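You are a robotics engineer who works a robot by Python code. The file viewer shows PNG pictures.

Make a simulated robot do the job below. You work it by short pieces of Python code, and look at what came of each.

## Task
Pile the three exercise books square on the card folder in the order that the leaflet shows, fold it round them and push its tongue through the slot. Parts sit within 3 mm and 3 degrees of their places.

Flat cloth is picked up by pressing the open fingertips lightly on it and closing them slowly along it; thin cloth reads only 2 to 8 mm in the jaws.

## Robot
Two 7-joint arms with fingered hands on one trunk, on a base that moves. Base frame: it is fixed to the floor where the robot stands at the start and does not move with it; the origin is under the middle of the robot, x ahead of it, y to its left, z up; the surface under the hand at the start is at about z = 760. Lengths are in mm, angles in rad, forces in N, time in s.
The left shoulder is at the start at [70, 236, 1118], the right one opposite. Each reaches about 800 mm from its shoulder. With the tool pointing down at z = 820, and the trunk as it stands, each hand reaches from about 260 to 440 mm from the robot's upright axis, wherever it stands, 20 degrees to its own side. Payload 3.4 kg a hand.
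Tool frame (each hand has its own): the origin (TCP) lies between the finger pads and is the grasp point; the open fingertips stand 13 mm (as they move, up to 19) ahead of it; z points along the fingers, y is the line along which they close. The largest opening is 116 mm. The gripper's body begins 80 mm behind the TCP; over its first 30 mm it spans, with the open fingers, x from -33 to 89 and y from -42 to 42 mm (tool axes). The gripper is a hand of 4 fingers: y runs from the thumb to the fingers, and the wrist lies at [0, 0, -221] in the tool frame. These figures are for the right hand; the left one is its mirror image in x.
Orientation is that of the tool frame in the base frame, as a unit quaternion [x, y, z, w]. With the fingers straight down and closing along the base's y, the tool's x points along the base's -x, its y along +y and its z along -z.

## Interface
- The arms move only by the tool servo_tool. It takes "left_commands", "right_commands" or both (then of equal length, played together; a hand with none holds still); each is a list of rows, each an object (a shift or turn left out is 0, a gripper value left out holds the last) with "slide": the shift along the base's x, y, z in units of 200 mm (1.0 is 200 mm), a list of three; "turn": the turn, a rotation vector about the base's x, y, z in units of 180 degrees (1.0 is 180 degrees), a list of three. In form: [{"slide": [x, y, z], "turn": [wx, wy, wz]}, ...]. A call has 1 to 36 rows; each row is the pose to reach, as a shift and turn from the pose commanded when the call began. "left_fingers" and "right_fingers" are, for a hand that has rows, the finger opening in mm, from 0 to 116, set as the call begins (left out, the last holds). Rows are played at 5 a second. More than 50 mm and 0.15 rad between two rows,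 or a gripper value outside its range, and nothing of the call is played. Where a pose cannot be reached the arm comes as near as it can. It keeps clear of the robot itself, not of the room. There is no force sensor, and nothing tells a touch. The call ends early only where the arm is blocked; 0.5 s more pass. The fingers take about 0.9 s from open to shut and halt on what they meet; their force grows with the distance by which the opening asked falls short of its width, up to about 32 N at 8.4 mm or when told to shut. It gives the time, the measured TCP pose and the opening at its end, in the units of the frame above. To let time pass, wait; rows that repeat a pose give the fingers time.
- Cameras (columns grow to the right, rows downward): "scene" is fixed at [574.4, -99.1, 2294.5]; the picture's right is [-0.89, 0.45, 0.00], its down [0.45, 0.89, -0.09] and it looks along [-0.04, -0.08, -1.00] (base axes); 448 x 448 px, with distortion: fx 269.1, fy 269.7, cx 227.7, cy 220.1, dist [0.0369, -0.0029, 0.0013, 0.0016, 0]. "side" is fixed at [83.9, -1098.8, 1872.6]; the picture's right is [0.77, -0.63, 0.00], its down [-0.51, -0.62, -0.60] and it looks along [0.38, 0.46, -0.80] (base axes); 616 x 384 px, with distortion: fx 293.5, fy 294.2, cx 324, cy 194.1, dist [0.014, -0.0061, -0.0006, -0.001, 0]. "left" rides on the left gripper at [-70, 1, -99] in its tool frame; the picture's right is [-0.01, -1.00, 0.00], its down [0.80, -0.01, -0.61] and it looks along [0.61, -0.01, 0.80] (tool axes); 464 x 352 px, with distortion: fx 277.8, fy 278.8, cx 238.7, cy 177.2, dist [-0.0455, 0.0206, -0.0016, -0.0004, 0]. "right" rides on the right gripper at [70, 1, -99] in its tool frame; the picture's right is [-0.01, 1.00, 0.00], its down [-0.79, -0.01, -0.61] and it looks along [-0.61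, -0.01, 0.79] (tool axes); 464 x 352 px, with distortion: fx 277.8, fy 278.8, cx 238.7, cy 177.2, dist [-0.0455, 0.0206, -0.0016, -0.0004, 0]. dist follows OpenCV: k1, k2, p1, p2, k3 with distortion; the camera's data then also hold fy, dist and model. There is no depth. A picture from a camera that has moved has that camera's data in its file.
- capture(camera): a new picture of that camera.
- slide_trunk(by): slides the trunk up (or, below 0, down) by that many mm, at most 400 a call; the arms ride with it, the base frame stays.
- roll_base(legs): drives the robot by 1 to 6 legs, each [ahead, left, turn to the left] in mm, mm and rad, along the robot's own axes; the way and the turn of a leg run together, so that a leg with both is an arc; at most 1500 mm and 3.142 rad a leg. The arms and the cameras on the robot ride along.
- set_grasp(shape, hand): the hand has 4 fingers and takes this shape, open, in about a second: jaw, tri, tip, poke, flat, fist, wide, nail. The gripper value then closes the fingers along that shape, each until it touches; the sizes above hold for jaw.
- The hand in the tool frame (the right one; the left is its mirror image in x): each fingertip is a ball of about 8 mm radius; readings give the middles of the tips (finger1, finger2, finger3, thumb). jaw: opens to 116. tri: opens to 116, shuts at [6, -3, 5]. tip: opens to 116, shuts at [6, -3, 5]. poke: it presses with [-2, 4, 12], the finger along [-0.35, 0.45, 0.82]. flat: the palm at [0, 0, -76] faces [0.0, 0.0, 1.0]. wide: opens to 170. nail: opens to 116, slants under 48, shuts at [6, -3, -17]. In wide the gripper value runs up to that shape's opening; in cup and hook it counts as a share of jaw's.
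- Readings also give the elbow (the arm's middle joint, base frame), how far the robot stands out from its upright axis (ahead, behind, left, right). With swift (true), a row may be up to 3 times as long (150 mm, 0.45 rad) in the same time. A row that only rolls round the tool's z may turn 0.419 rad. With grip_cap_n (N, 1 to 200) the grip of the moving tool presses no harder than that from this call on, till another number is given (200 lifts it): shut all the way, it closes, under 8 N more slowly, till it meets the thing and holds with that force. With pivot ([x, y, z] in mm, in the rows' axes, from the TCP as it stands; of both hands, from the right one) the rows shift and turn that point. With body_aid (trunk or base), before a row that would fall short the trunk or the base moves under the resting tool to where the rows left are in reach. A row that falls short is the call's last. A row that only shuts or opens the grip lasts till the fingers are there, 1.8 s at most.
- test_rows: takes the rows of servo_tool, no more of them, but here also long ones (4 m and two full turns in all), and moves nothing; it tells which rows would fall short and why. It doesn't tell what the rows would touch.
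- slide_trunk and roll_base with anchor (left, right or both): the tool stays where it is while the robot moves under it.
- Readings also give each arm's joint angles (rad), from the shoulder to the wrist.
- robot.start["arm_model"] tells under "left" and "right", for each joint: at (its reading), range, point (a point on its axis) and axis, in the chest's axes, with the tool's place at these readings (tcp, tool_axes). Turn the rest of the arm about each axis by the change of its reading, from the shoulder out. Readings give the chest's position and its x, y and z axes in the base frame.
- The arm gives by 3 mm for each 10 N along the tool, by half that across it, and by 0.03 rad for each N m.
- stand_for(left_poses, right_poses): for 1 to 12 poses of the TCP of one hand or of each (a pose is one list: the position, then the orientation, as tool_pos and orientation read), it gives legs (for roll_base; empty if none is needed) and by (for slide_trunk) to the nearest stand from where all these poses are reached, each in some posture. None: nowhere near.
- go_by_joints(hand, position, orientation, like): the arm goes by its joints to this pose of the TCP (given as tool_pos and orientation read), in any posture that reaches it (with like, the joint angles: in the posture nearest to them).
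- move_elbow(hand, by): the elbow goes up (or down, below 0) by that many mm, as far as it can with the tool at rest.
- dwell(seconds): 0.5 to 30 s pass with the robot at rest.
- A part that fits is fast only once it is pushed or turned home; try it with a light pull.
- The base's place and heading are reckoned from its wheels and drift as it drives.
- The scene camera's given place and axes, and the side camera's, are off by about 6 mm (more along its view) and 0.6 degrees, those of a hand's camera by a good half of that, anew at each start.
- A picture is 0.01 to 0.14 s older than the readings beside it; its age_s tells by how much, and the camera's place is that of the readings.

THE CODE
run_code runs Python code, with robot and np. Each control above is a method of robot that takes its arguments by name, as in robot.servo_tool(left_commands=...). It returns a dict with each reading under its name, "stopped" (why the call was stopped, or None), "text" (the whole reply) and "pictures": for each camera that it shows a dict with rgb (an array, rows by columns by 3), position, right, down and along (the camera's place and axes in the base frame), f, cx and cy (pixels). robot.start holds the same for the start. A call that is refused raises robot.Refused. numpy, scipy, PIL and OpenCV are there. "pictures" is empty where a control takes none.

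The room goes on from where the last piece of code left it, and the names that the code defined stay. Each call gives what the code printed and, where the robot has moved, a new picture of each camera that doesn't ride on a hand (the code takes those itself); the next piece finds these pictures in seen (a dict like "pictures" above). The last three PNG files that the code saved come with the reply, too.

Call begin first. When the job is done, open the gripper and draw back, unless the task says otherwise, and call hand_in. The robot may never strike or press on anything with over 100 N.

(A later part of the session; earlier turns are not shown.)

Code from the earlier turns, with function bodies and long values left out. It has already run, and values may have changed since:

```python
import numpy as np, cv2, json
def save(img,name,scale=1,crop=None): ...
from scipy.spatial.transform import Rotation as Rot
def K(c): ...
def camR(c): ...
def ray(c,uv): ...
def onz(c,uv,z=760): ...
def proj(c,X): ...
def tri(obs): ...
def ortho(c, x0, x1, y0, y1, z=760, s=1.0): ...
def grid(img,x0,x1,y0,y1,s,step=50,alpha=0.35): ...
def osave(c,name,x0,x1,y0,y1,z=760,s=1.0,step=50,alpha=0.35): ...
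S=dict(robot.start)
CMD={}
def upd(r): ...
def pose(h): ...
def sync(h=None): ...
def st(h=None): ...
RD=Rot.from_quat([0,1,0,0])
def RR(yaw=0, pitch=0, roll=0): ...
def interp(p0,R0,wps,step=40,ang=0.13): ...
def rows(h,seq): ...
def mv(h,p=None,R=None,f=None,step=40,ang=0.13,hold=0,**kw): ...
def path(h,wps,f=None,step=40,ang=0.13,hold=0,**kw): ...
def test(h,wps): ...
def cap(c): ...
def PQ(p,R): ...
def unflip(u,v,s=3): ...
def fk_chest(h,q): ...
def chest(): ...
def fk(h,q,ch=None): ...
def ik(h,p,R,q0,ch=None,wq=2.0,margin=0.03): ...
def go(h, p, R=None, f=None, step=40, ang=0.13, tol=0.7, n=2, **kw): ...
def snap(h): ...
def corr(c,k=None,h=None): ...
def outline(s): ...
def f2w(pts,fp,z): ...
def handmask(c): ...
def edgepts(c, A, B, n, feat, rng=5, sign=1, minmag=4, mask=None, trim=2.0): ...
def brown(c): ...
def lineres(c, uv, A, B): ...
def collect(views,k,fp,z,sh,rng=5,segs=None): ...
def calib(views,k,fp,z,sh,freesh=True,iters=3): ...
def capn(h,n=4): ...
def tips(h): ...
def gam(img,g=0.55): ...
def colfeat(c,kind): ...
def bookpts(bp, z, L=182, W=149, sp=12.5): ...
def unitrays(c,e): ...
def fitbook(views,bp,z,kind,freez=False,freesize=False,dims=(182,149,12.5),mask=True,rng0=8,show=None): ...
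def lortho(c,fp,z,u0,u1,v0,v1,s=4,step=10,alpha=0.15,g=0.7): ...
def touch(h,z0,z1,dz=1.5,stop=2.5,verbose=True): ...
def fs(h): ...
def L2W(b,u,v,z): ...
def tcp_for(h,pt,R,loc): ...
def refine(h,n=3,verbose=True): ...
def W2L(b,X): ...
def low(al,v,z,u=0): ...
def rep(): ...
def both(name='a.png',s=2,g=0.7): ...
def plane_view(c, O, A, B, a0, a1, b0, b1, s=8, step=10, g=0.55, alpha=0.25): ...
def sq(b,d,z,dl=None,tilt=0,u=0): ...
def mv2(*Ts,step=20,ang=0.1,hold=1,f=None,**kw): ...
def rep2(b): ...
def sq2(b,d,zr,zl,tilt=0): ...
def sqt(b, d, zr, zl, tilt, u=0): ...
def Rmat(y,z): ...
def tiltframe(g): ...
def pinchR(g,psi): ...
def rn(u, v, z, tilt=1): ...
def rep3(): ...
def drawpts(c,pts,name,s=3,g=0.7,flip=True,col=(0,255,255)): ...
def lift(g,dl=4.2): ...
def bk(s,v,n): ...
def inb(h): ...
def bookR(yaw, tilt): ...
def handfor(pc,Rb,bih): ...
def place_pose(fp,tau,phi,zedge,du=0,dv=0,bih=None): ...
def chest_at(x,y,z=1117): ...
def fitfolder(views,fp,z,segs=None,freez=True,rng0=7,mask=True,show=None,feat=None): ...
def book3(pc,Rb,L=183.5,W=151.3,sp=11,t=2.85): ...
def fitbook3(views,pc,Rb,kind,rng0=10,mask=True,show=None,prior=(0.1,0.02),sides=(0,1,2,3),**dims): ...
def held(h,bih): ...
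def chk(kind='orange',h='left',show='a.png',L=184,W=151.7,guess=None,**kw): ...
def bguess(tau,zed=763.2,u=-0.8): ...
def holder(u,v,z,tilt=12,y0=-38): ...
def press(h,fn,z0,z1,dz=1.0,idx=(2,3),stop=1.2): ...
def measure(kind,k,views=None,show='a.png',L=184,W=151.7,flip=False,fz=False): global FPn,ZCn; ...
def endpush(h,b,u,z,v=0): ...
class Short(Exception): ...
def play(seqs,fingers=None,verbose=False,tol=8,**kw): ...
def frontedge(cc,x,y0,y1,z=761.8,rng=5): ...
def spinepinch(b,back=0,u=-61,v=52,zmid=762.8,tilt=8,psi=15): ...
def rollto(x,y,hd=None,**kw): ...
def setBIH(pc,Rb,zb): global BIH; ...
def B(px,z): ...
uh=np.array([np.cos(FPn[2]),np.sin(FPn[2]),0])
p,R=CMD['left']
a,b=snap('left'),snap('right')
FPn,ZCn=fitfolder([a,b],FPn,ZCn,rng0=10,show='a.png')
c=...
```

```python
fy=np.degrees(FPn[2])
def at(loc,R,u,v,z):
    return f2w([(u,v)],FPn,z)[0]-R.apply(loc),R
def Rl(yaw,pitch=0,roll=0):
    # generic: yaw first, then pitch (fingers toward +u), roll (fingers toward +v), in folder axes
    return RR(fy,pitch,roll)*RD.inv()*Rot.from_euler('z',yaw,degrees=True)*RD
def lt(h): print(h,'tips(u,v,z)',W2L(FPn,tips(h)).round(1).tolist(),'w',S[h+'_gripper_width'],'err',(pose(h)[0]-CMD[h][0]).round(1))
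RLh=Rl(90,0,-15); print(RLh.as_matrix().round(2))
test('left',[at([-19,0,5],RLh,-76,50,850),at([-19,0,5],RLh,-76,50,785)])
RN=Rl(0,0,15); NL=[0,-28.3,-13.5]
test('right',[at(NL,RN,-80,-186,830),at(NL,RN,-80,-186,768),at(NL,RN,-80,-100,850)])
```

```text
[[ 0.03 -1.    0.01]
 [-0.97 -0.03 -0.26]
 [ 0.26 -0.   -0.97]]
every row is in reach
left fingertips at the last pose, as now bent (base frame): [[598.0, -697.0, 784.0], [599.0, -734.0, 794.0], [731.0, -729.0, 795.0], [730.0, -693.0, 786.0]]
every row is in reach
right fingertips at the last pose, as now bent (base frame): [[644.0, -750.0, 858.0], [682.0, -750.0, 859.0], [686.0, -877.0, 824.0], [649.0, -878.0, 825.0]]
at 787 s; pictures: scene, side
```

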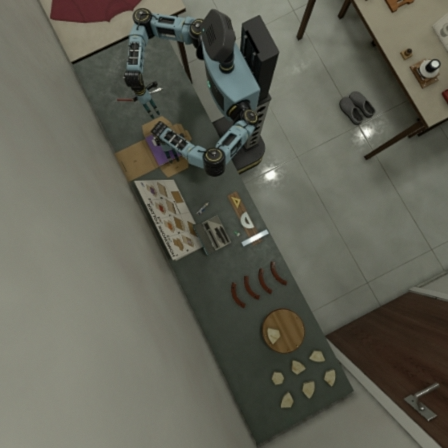

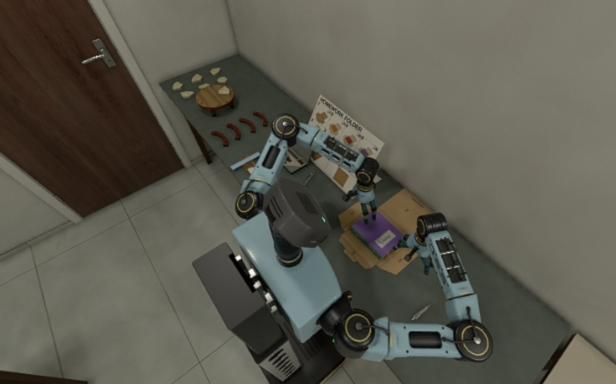

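```python
mv('left',*at([-19,0,5],RLh,-76,50,850),f=100,step=30,ang=0.12,hold=1)
mv('left',*at([-19,0,5],RLh,-76,50,797),step=12,hold=1); refine('left')
for z in (790,787,785,783.5):
    mv('left',*at([-19,0,5],RLh,-76,50,z),step=3,hold=2); lt('left')
mv('right',*at(NL,RN,-80,-188,830),f=47,step=25,hold=3)
mv('right',*at(NL,RN,-80,-188,780),step=12,hold=1); refine('right')
mv('right',*at(NL,RN,-80,-188,774),step=3,hold=2); lt('right')
a,b=both('a.png')
```

```text
offset [ 0.33  0.37 -2.01] sd [0.   0.   0.24] rot [-0.03 -0.13  0.26]
left tips(u,v,z) [[-135.0, 50.3, 791.2], [-134.6, 13.0, 801.1], [-19.0, 14.0, 803.3], [-18.5, 50.2, 791.8]] w 99.9 err [-0.5  0.2  1.6]
left tips(u,v,z) [[-134.8, 51.1, 789.8], [-134.5, 13.8, 799.7], [-18.8, 14.8, 801.9], [-18.3, 51.0, 790.4]] w 99.9 err [-0.4  1.   3.2]
left tips(u,v,z) [[-134.5, 51.0, 786.2], [-134.2, 13.7, 796.1], [-18.5, 14.7, 798.3], [-18.0, 50.9, 786.8]] w 99.9 err [-0.1  0.9  1.6]
left tips(u,v,z) [[-134.6, 51.4, 786.4], [-134.2, 14.1, 796.3], [-18.6, 15.1, 798.5], [-18.1, 51.3, 787.0]] w 100.0 err [-0.2  1.3  3.3]
offset [ 0.76 -0.05  2.48] sd [0.05 0.05 0.19] rot [-0.18  0.03 -0.37]
right tips(u,v,z) [[-99.8, -134.4, 788.5], [-61.8, -134.3, 788.3], [-61.5, -188.1, 773.5], [-98.6, -188.3, 773.6]] w 45.6 err [-0.5 -0.4 -0.8]
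at 802 s; pictures: scene, side, a.png
```

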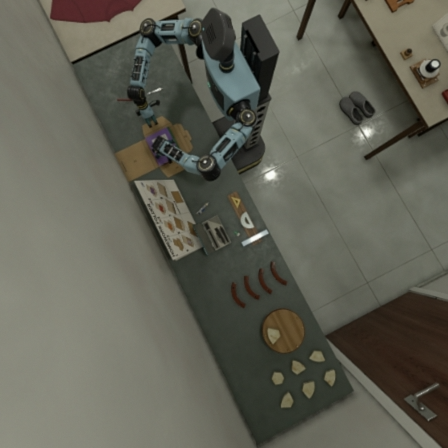

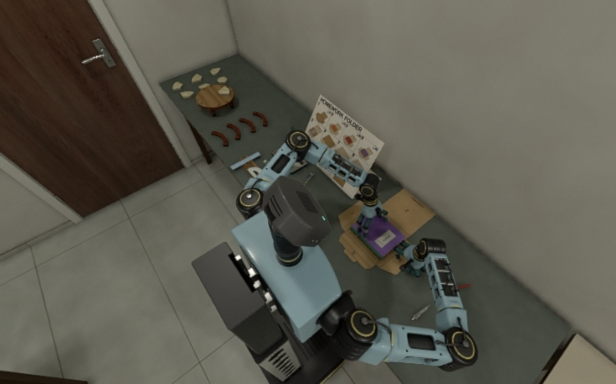

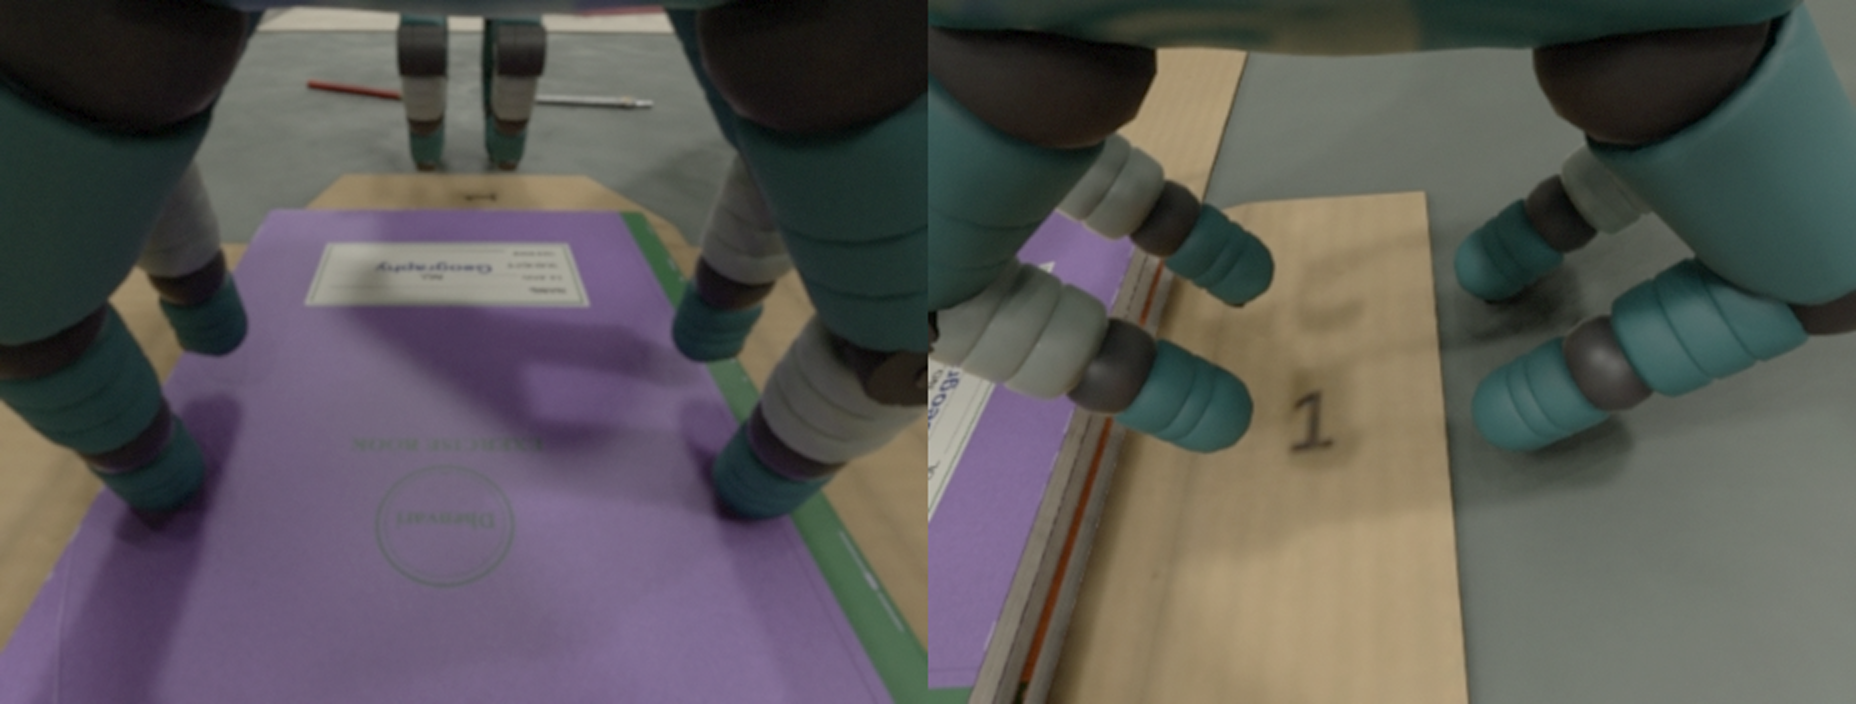

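```python
mv('left',*at([-19,0,5],RLh,-76,50,782.3),hold=1)
for z in (772,770.5,769,767.5,766):
    mv('right',*at(NL,RN,-80,-186,z),step=3,hold=2); print(z,end=' '); lt('right')
a,b=both('a.png')
```

```text
772 right tips(u,v,z) [[-98.3, -131.8, 786.2], [-60.3, -131.7, 786.0], [-60.0, -185.5, 771.2], [-97.1, -185.7, 771.3]] w 45.6 err [ 1.   0.2 -1.1]
770.5 right tips(u,v,z) [[-100.3, -132.3, 784.4], [-62.3, -132.1, 784.2], [-62.0, -185.9, 769.4], [-99.1, -186.1, 769.5]] w 45.6 err [-1.  -0.3 -1.4]
769 right tips(u,v,z) [[-99.3, -131.9, 783.4], [-61.3, -131.8, 783.2], [-61.0, -185.6, 768.4], [-98.1, -185.8, 768.5]] w 45.6 err [-0.   0.1 -0.9]
767.5 right tips(u,v,z) [[-99.7, -133.3, 783.3], [-61.7, -133.1, 782.9], [-61.4, -186.9, 768.1], [-98.5, -187.2, 768.3]] w 46.1 err [-0.4 -1.3  0.4]
766 right tips(u,v,z) [[-99.8, -132.8, 783.0], [-61.8, -132.7, 782.7], [-61.5, -186.6, 768.3], [-98.6, -186.8, 768.5]] w 46.1 err [-0.5 -1.   1.8]
at 808 s; pictures: scene, side, a.png
```

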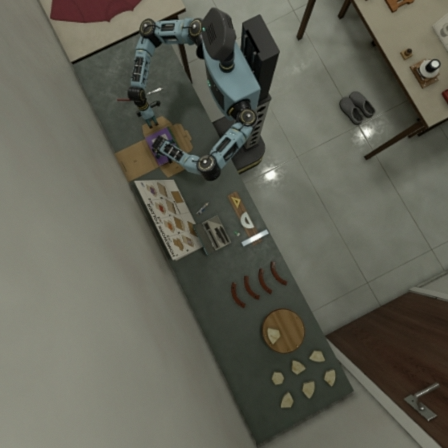

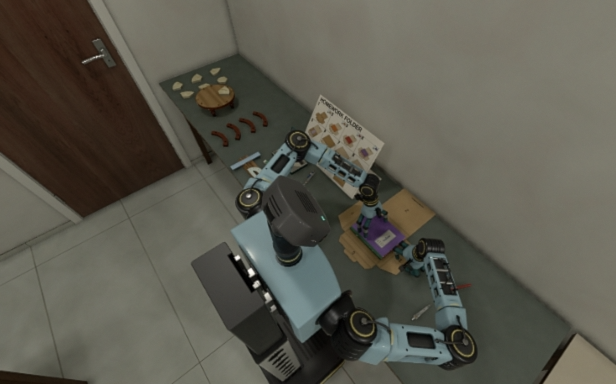

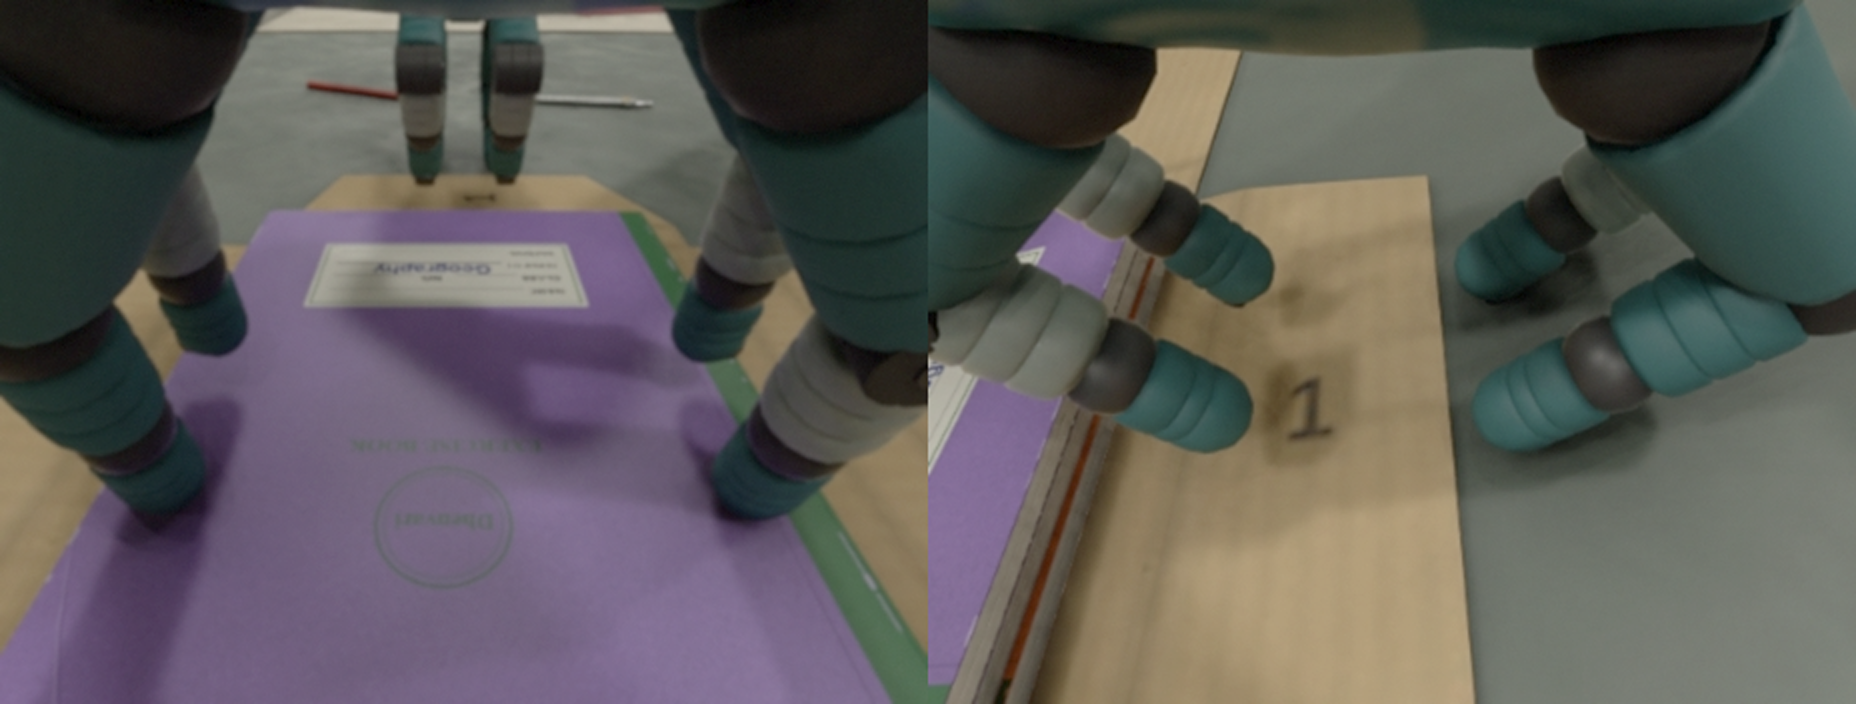

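```python
for v in (-182,-179,-177,-175,-173,-171):
    mv('right',*at(NL,RN,-80,v,766.7),step=2,hold=2); print(v,end=' '); lt('right')
a,b=both('a.png')
```

```text
-182 right tips(u,v,z) [[-99.2, -130.9, 784.3], [-61.2, -130.8, 784.0], [-61.3, -185.8, 769.0], [-99.2, -185.1, 768.0]] w 47.5 err [ 0.2 -3.1  2.5]
-179 right tips(u,v,z) [[-98.7, -126.6, 782.7], [-60.7, -126.4, 782.5], [-60.1, -180.6, 768.0], [-98.3, -180.6, 768.1]] w 46.3 err [ 0.6 -1.7  0.9]
-177 right tips(u,v,z) [[-99.3, -124.2, 783.9], [-61.3, -124.1, 783.6], [-60.7, -178.3, 769.0], [-98.9, -178.3, 769.2]] w 46.7 err [-0.  -1.4  2. ]
-175 right tips(u,v,z) [[-99.2, -122.5, 784.9], [-61.2, -122.3, 784.7], [-60.5, -177.7, 769.5], [-98.2, -177.1, 769.4]] w 47.2 err [ 0.2 -1.6  3. ]
-173 right tips(u,v,z) [[-99.1, -122.1, 784.4], [-61.1, -122.0, 784.2], [-60.9, -176.4, 770.0], [-98.7, -176.1, 769.8]] w 46.5 err [ 0.3 -3.3  2.6]
-171 right tips(u,v,z) [[-99.2, -120.6, 784.0], [-61.2, -120.5, 783.8], [-60.5, -174.5, 769.1], [-98.8, -175.6, 770.3]] w 47.2 err [ 0.2 -3.8  2.2]
at 814 s; pictures: scene, side, a.png
```

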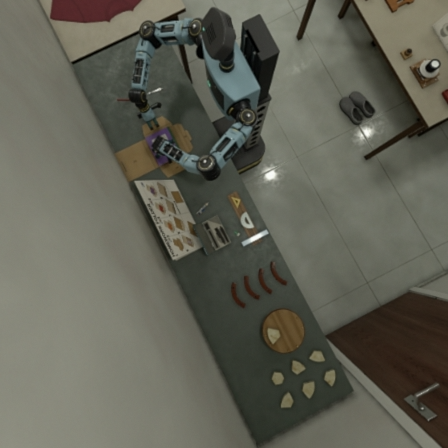

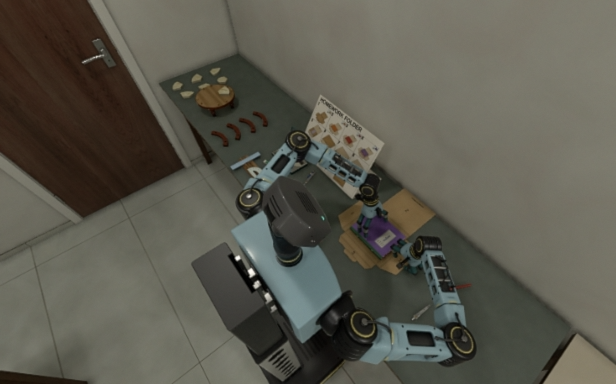

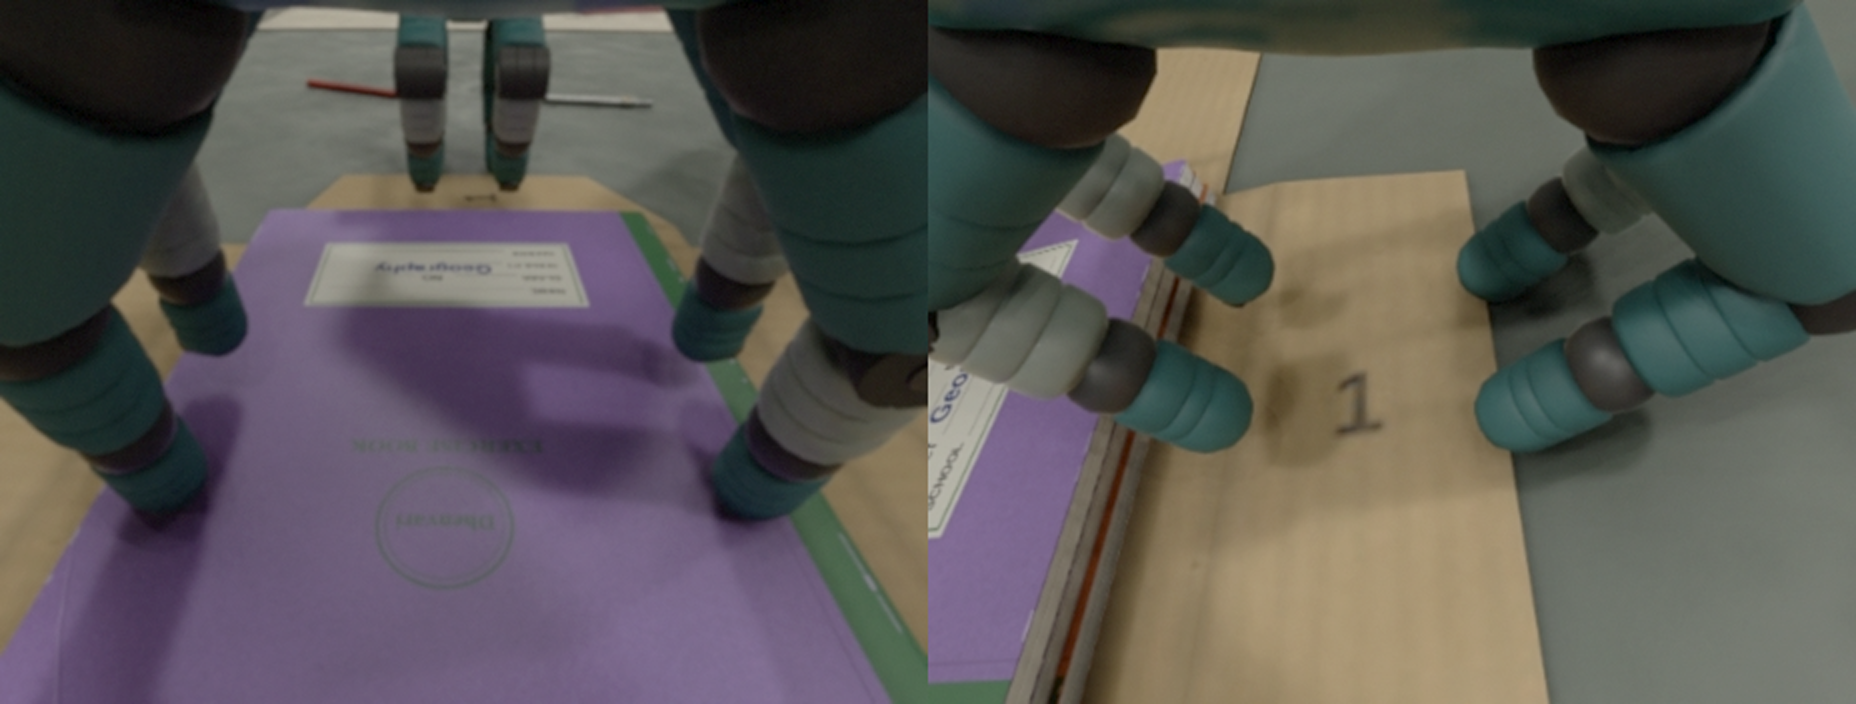

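```python
mv('right',*at(NL,RN,-80,-170,767),step=2,hold=1); lt('right')
for z in (770,773,777):
    mv('right',*at(NL,RN,-80,-170,z),step=1.5,hold=2); print(z,end=' '); lt('right')
a,b=both('a.png')
```

```text
right tips(u,v,z) [[-99.3, -120.2, 784.0], [-61.3, -120.1, 783.8], [-60.6, -174.1, 769.1], [-98.8, -175.2, 770.3]] w 47.2 err [ 0.1 -4.4  1.9]
770 right tips(u,v,z) [[-99.7, -118.1, 785.0], [-61.7, -117.9, 784.8], [-60.9, -171.9, 769.8], [-99.1, -173.1, 771.0]] w 47.2 err [-0.3 -2.2 -0.2]
773 right tips(u,v,z) [[-99.7, -117.0, 787.2], [-61.7, -116.8, 786.9], [-61.3, -171.4, 772.3], [-99.0, -170.7, 772.5]] w 46.2 err [-0.4 -1.  -1.1]
777 right tips(u,v,z) [[-98.7, -117.2, 791.5], [-60.7, -117.1, 791.3], [-60.4, -171.6, 776.6], [-98.1, -170.9, 776.8]] w 46.7 err [ 0.6 -1.2 -0.8]
at 818 s; pictures: scene, side, a.png
```

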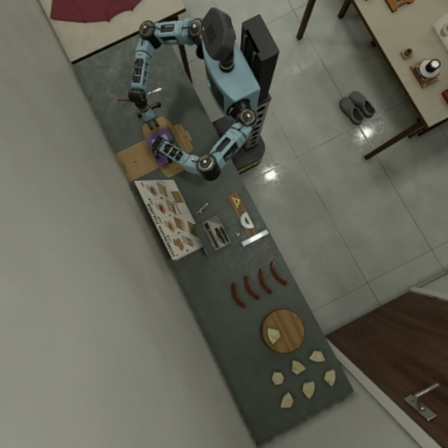

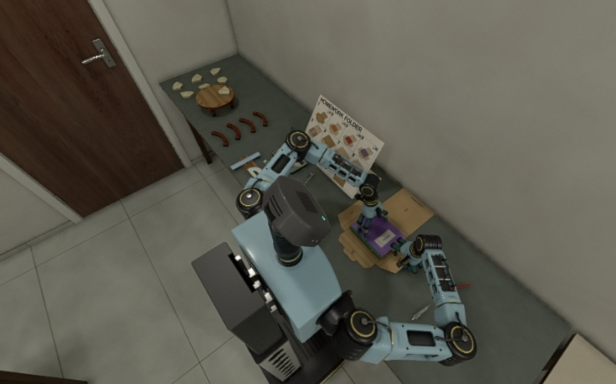

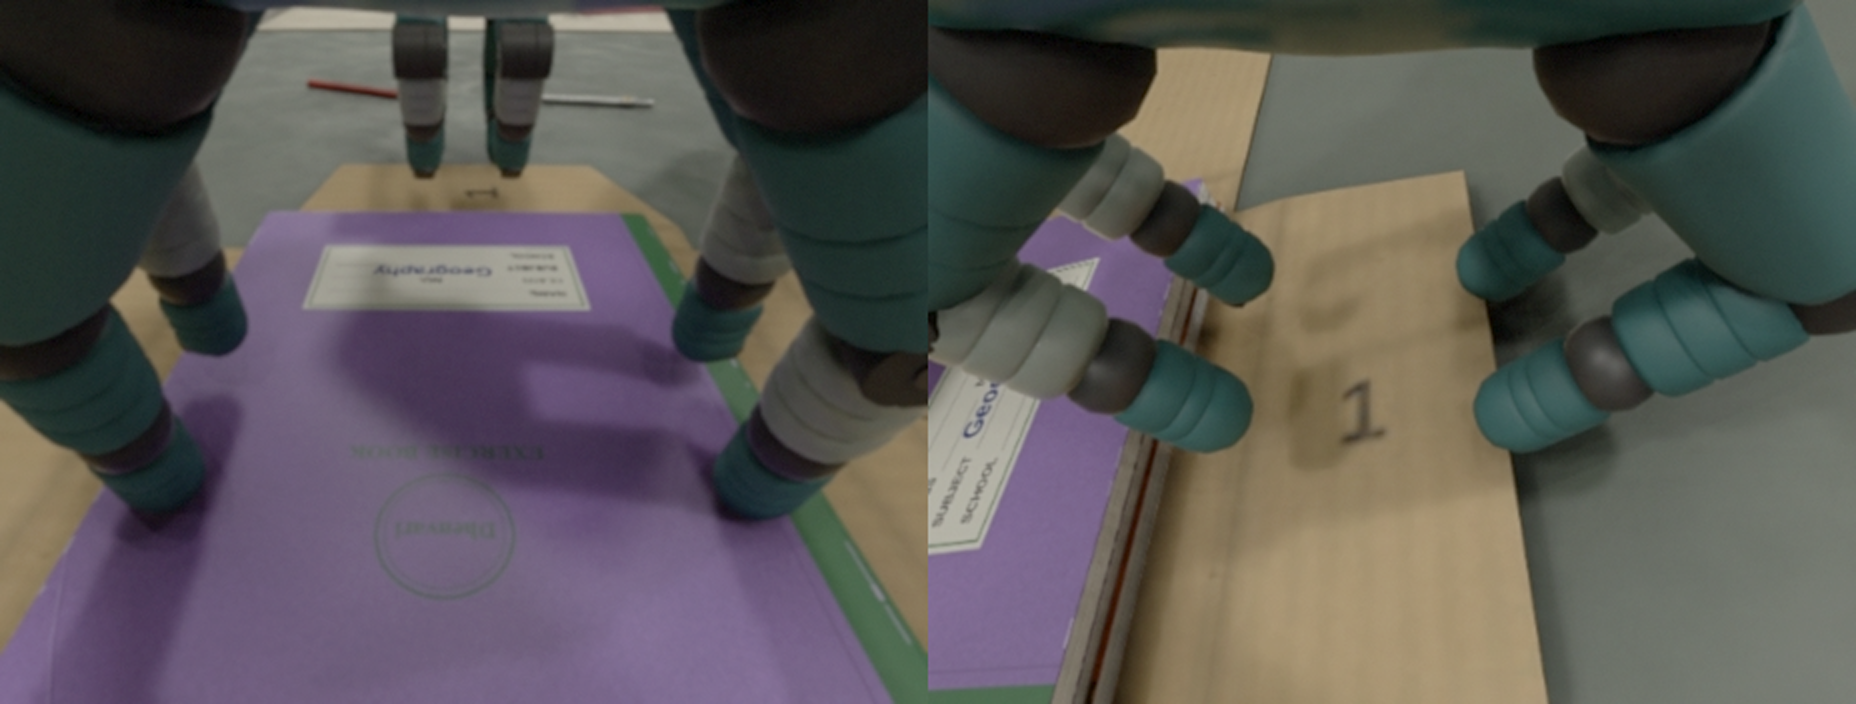

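```python
mv('left',*at([-19,0,5],RLh,-76,50,781),hold=1); lt('left')
path('right',[at(NL,RN,-80,v,769+h) for h,v in [(11,-169.6),(15,-168.7),(22,-166.7),(30,-163.3),(36,-160)]],step=2.5,hold=2); lt('right')
a,b=both('a.png')
```

```text
left tips(u,v,z) [[-132.2, 50.9, 786.5], [-133.1, 13.9, 795.7], [-17.5, 15.0, 798.0], [-16.9, 51.0, 786.9]] w 99.6 err [0.9 1.2 5.3]
right tips(u,v,z) [[-99.5, -107.6, 821.3], [-61.5, -107.5, 821.0], [-61.4, -161.3, 806.5], [-98.5, -162.1, 806.3]] w 47.6 err [-0.2 -1.7  1. ]
at 822 s; pictures: scene, side, a.png
```

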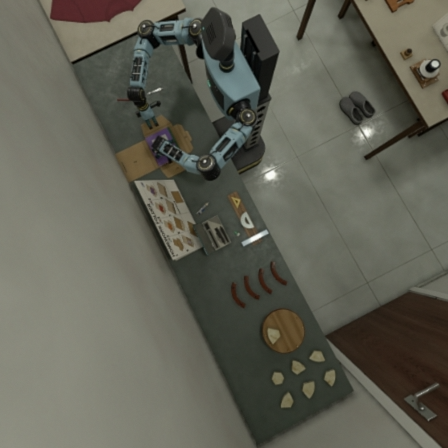

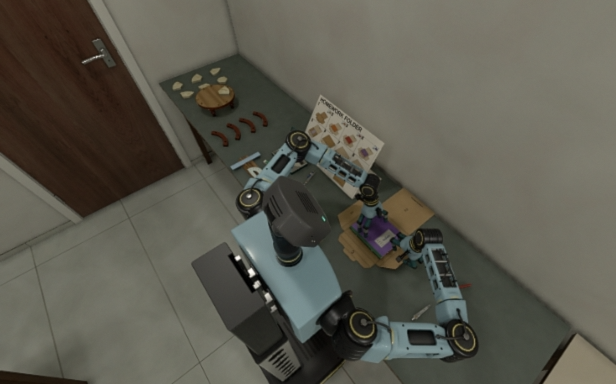

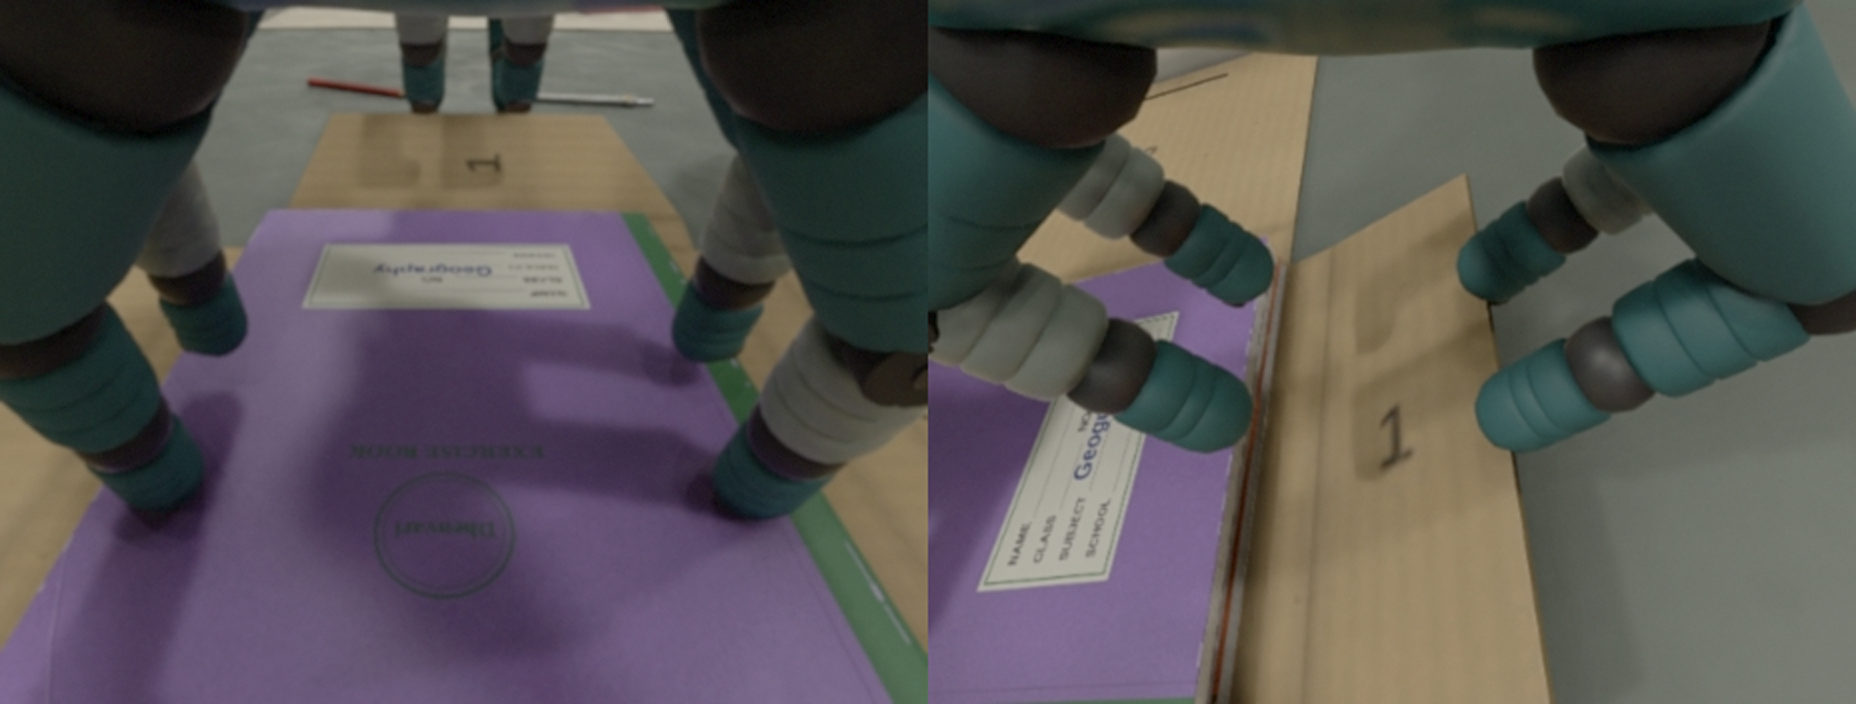

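```python
def flapR(th,roll,v0=-91.5,r=80):
    e=np.array([v0-r*np.cos(np.radians(th)),761+r*np.sin(np.radians(th))])
    a_=np.radians(15-roll)  # offset of the tip centre from the edge turns with the hand
    off=np.array([7.3*np.sin(a_)+1.5*np.cos(a_),7.3*np.cos(a_)-1.5*np.sin(a_)])
    return at(NL,Rl(0,0,roll),-80,*(e+off))
wps=[flapR(th,15-(th-28)*0.55) for th in np.arange(31,66,2.5)]
play({'right':wps+[wps[-1]]*2}); lt('right')
a,b=both('a.png')
```

```text
right tips(u,v,z) [[-99.4, -68.3, 833.5], [-61.4, -68.2, 833.4], [-61.7, -124.1, 836.9], [-98.5, -124.6, 837.5]] w 46.8 err [-0.1 -0.9 -1.8]
at 826 s; pictures: scene, side, a.png
```

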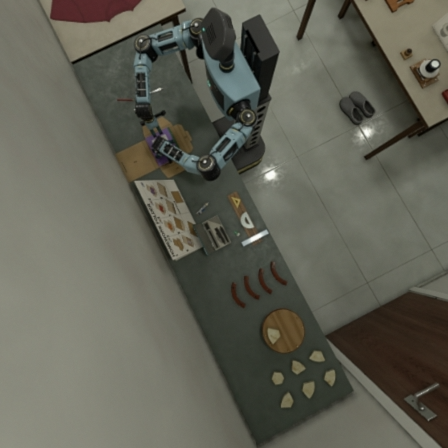

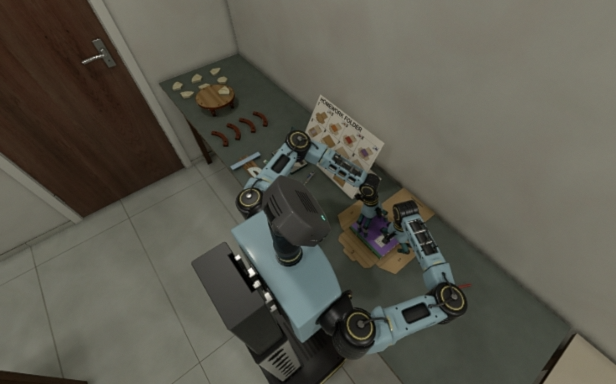

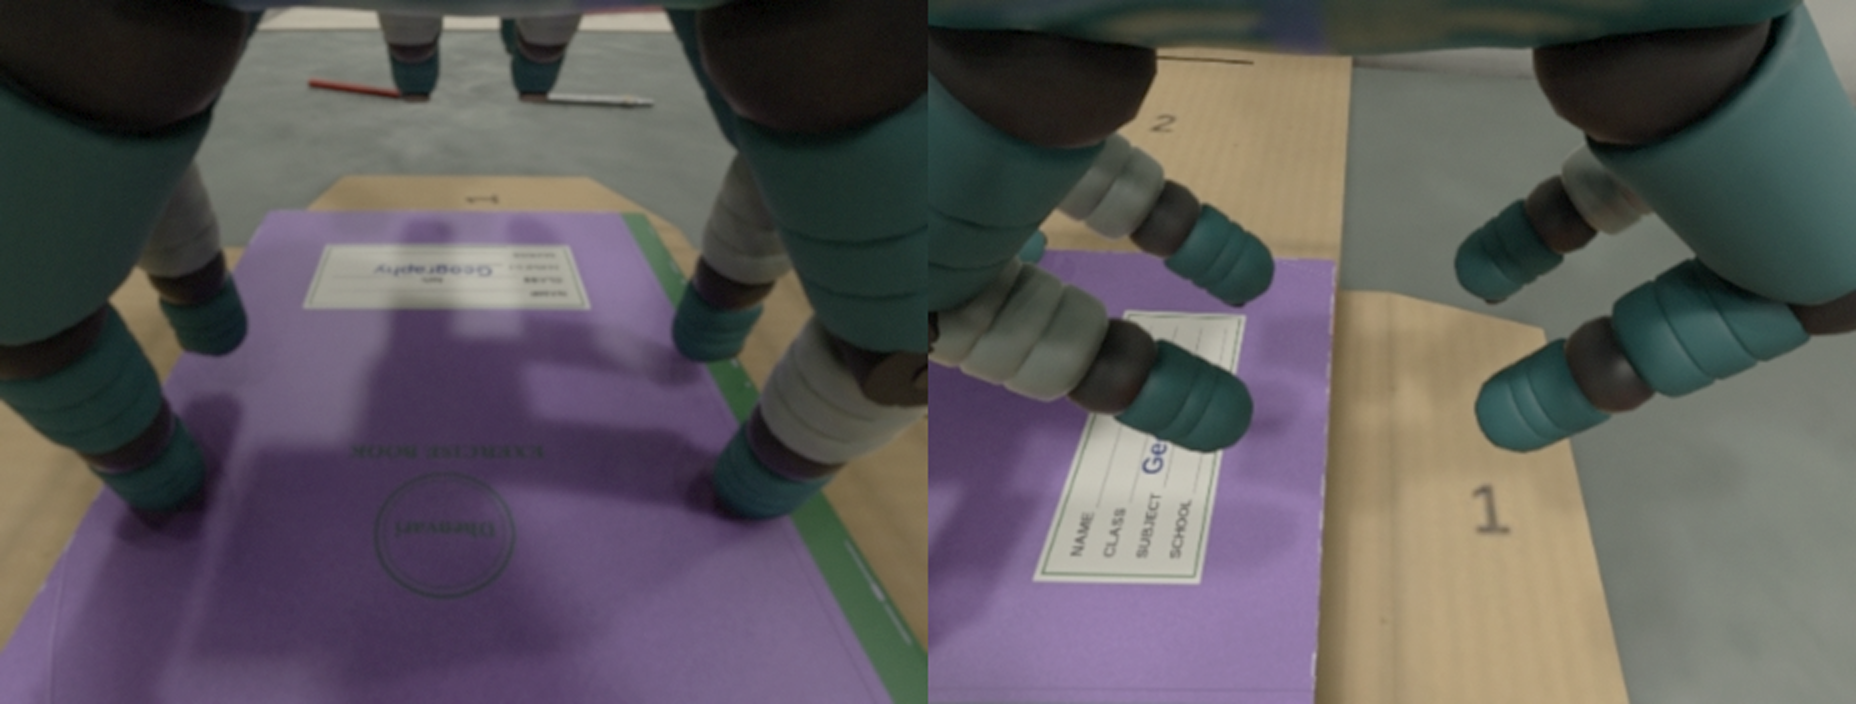

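```python
mv('right',*at(NL,Rl(10),-100,-200,890),f=116,step=25,hold=4)
a,b=snap('left'),snap('right')
FPo=FPn.copy()
FPn,ZCn=fitfolder([a,b],FPn,ZCn,rng0=6,show='a.png',freez=False)
fitfolder([b],FPn,ZCn,rng0=5,freez=False)
ctr=f2w([(-76.3,0)],FPn,0)[0]
bp,z,dm=fitbook([a,b],np.array([ctr[0],ctr[1],FPn[2]+np.pi/2]),ZCn+17.7,'purple',False,False,dims=(182.4,151.2,11),rng0=6)
print(W2L(FPn,[[bp[0],bp[1],0]]),np.degrees(bp[2]-FPn[2])); print(W2L(FPo,[[FPn[0],FPn[1],0]]))
```

```text
folder [ 741.92 -739.8 ] yaw 1.82 z 764.49 n 141 med 0.33
folder [ 741.65 -739.88] yaw 1.86 z 764.49 n 96 med 0.1
book [ 665.61 -743.8 ] yaw 92.12 z 780.45 dims [182.4 151.2] n [15, 25, 18, 8, 25, 10] med 0.42
[[-76.39  -1.57   0.  ]] 90.2972133132107
[[0.02 3.31 0.  ]]
at 827 s; pictures: scene, side, a.png
```

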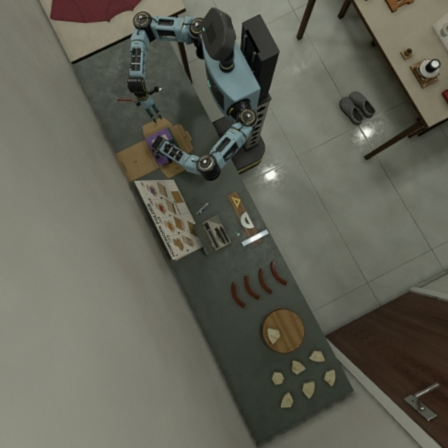

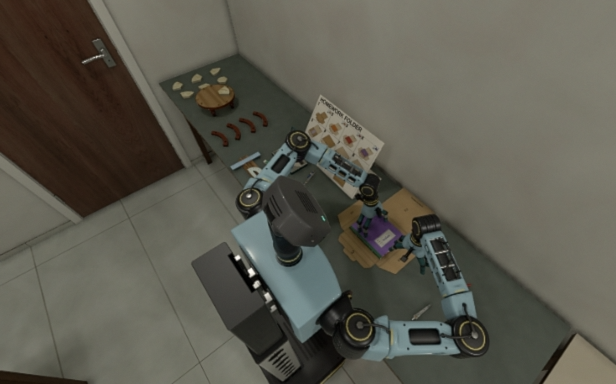

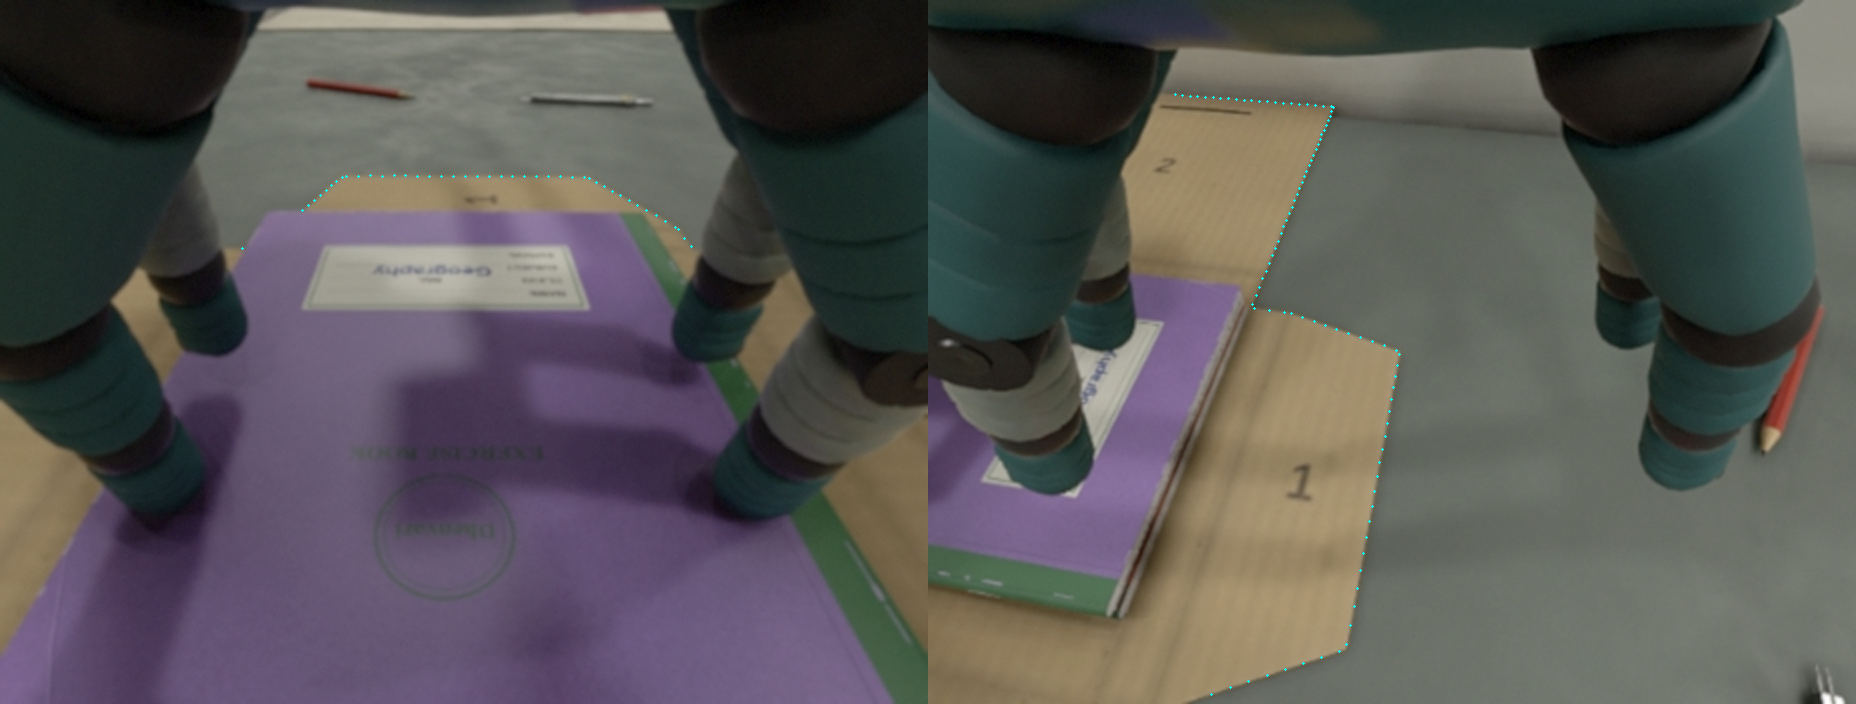

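```python
fy=np.degrees(FPn[2]); RN=Rl(0,0,15)
mv('right',*at(NL,RN,-80,-186,830),f=47,step=25,hold=4)
mv('right',*at(NL,RN,-80,-184,778),step=12,hold=1); refine('right')
mv('right',*at(NL,RN,-80,-184,772),step=3,hold=1); lt('right')
for v,z in ((-182,769),(-181,767.3),(-177,767.3),(-174.5,767.3),(-172.5,767.3)):
    mv('right',*at(NL,RN,-80,v,z),step=2,hold=2); print(v,z,end=' '); lt('right')
path('right',[at(NL,RN,-80,v,769+h) for h,v in [(1,-173),(8,-173)]],step=1.5,hold=2); lt('right')
a,b=both('a.png')
```

```text
offset [ 0.28 -1.66 -0.72] sd [0.   0.   0.19] rot [ 0.18 -0.12  0.01]
right tips(u,v,z) [[-99.4, -127.2, 786.9], [-61.1, -127.5, 787.6], [-60.7, -181.3, 772.8], [-99.1, -181.5, 772.2]] w 47.0 err [-0.2  2.5  0.2]
-182 769 right tips(u,v,z) [[-100.3, -127.0, 783.4], [-62.0, -127.2, 784.0], [-61.5, -181.0, 769.1], [-100.0, -181.2, 768.6]] w 46.8 err [-1.1  0.8 -0.4]
-181 767.3 right tips(u,v,z) [[-99.1, -124.7, 783.3], [-60.8, -124.9, 784.0], [-60.4, -178.7, 769.2], [-98.9, -178.9, 768.6]] w 46.2 err [0.1 2.1 1.3]
-177 767.3 right tips(u,v,z) [[-99.3, -123.1, 783.0], [-61.0, -123.4, 783.6], [-60.7, -177.2, 768.9], [-99.2, -177.3, 768.4]] w 47.1 err [-0.1 -0.4  1. ]
-174.5 767.3 right tips(u,v,z) [[-99.8, -120.6, 783.1], [-61.5, -120.8, 783.7], [-61.0, -174.7, 769.0], [-99.5, -174.9, 768.5]] w 47.4 err [-0.5 -0.4  1.1]
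-172.5 767.3 right tips(u,v,z) [[-100.6, -119.7, 783.7], [-62.3, -120.0, 784.4], [-62.5, -174.3, 769.0], [-99.9, -174.9, 768.9]] w 47.9 err [-1.3 -1.6  1.8]
right tips(u,v,z) [[-99.3, -120.1, 791.7], [-61.0, -120.3, 792.4], [-60.9, -173.5, 778.0], [-98.8, -174.3, 776.6]] w 46.9 err [ 0.  -1.3  0. ]
at 841 s; pictures: scene, side, a.png
```

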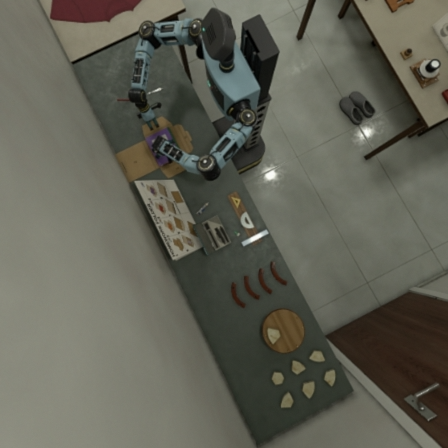

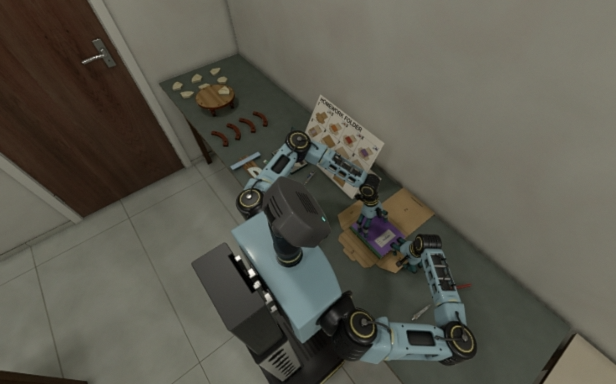

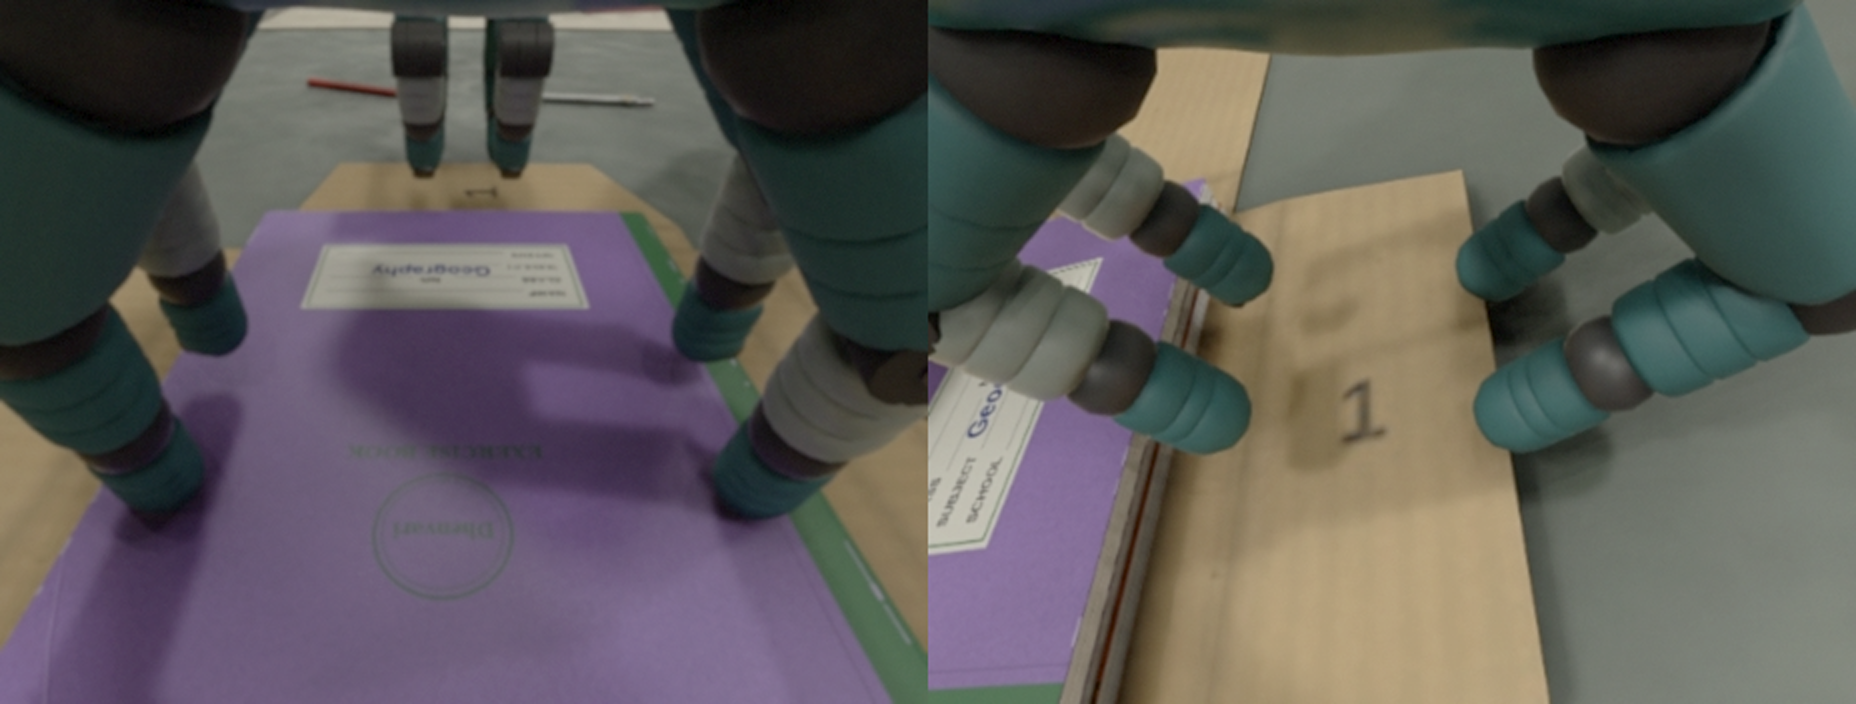

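```python
path('right',[at(NL,RN,-80,v,769+h) for h,v in [(11,-172.6),(15,-171.7),(22,-169.7),(32,-165)]],step=2.5,hold=2); lt('right')
a,b=both('b.png')
def uview(c,u,v0,v1,z0,z1,s=8,g=0.7,step=10):
    # picture of the plane u=const seen from the robot's side: +v to the left, z up
    vs=np.arange(v1,v0,-1/s); zs=np.arange(z1,z0,-1/s)
    Zz,Vv=np.meshgrid(zs,vs,indexing='ij')
    pts=f2w(np.c_[np.full(Vv.size,u),Vv.ravel()],FPn,0); pts[:,2]=Zz.ravel()
    cc=corr(c); uv=proj(cc,pts).reshape(Zz.shape+(2,)).astype(np.float32)
    im=gam(cv2.remap(cc['rgb'],uv[...,0],uv[...,1],cv2.INTER_CUBIC),g)
    return grid(im,z0,z1,v0,v1,s,step,0.15)
save(np.vstack([uview(b,1,-190,-80,750,810),uview(b,-15.7,-190,-80,750,810)]),'a.png')
```

```text
right tips(u,v,z) [[-99.4, -111.1, 816.3], [-61.1, -111.3, 816.8], [-61.2, -166.3, 802.0], [-98.9, -165.4, 801.4]] w 47.7 err [-0.1 -0.4  0.6]
at 844 s; pictures: scene, side, b.png, a.png
```

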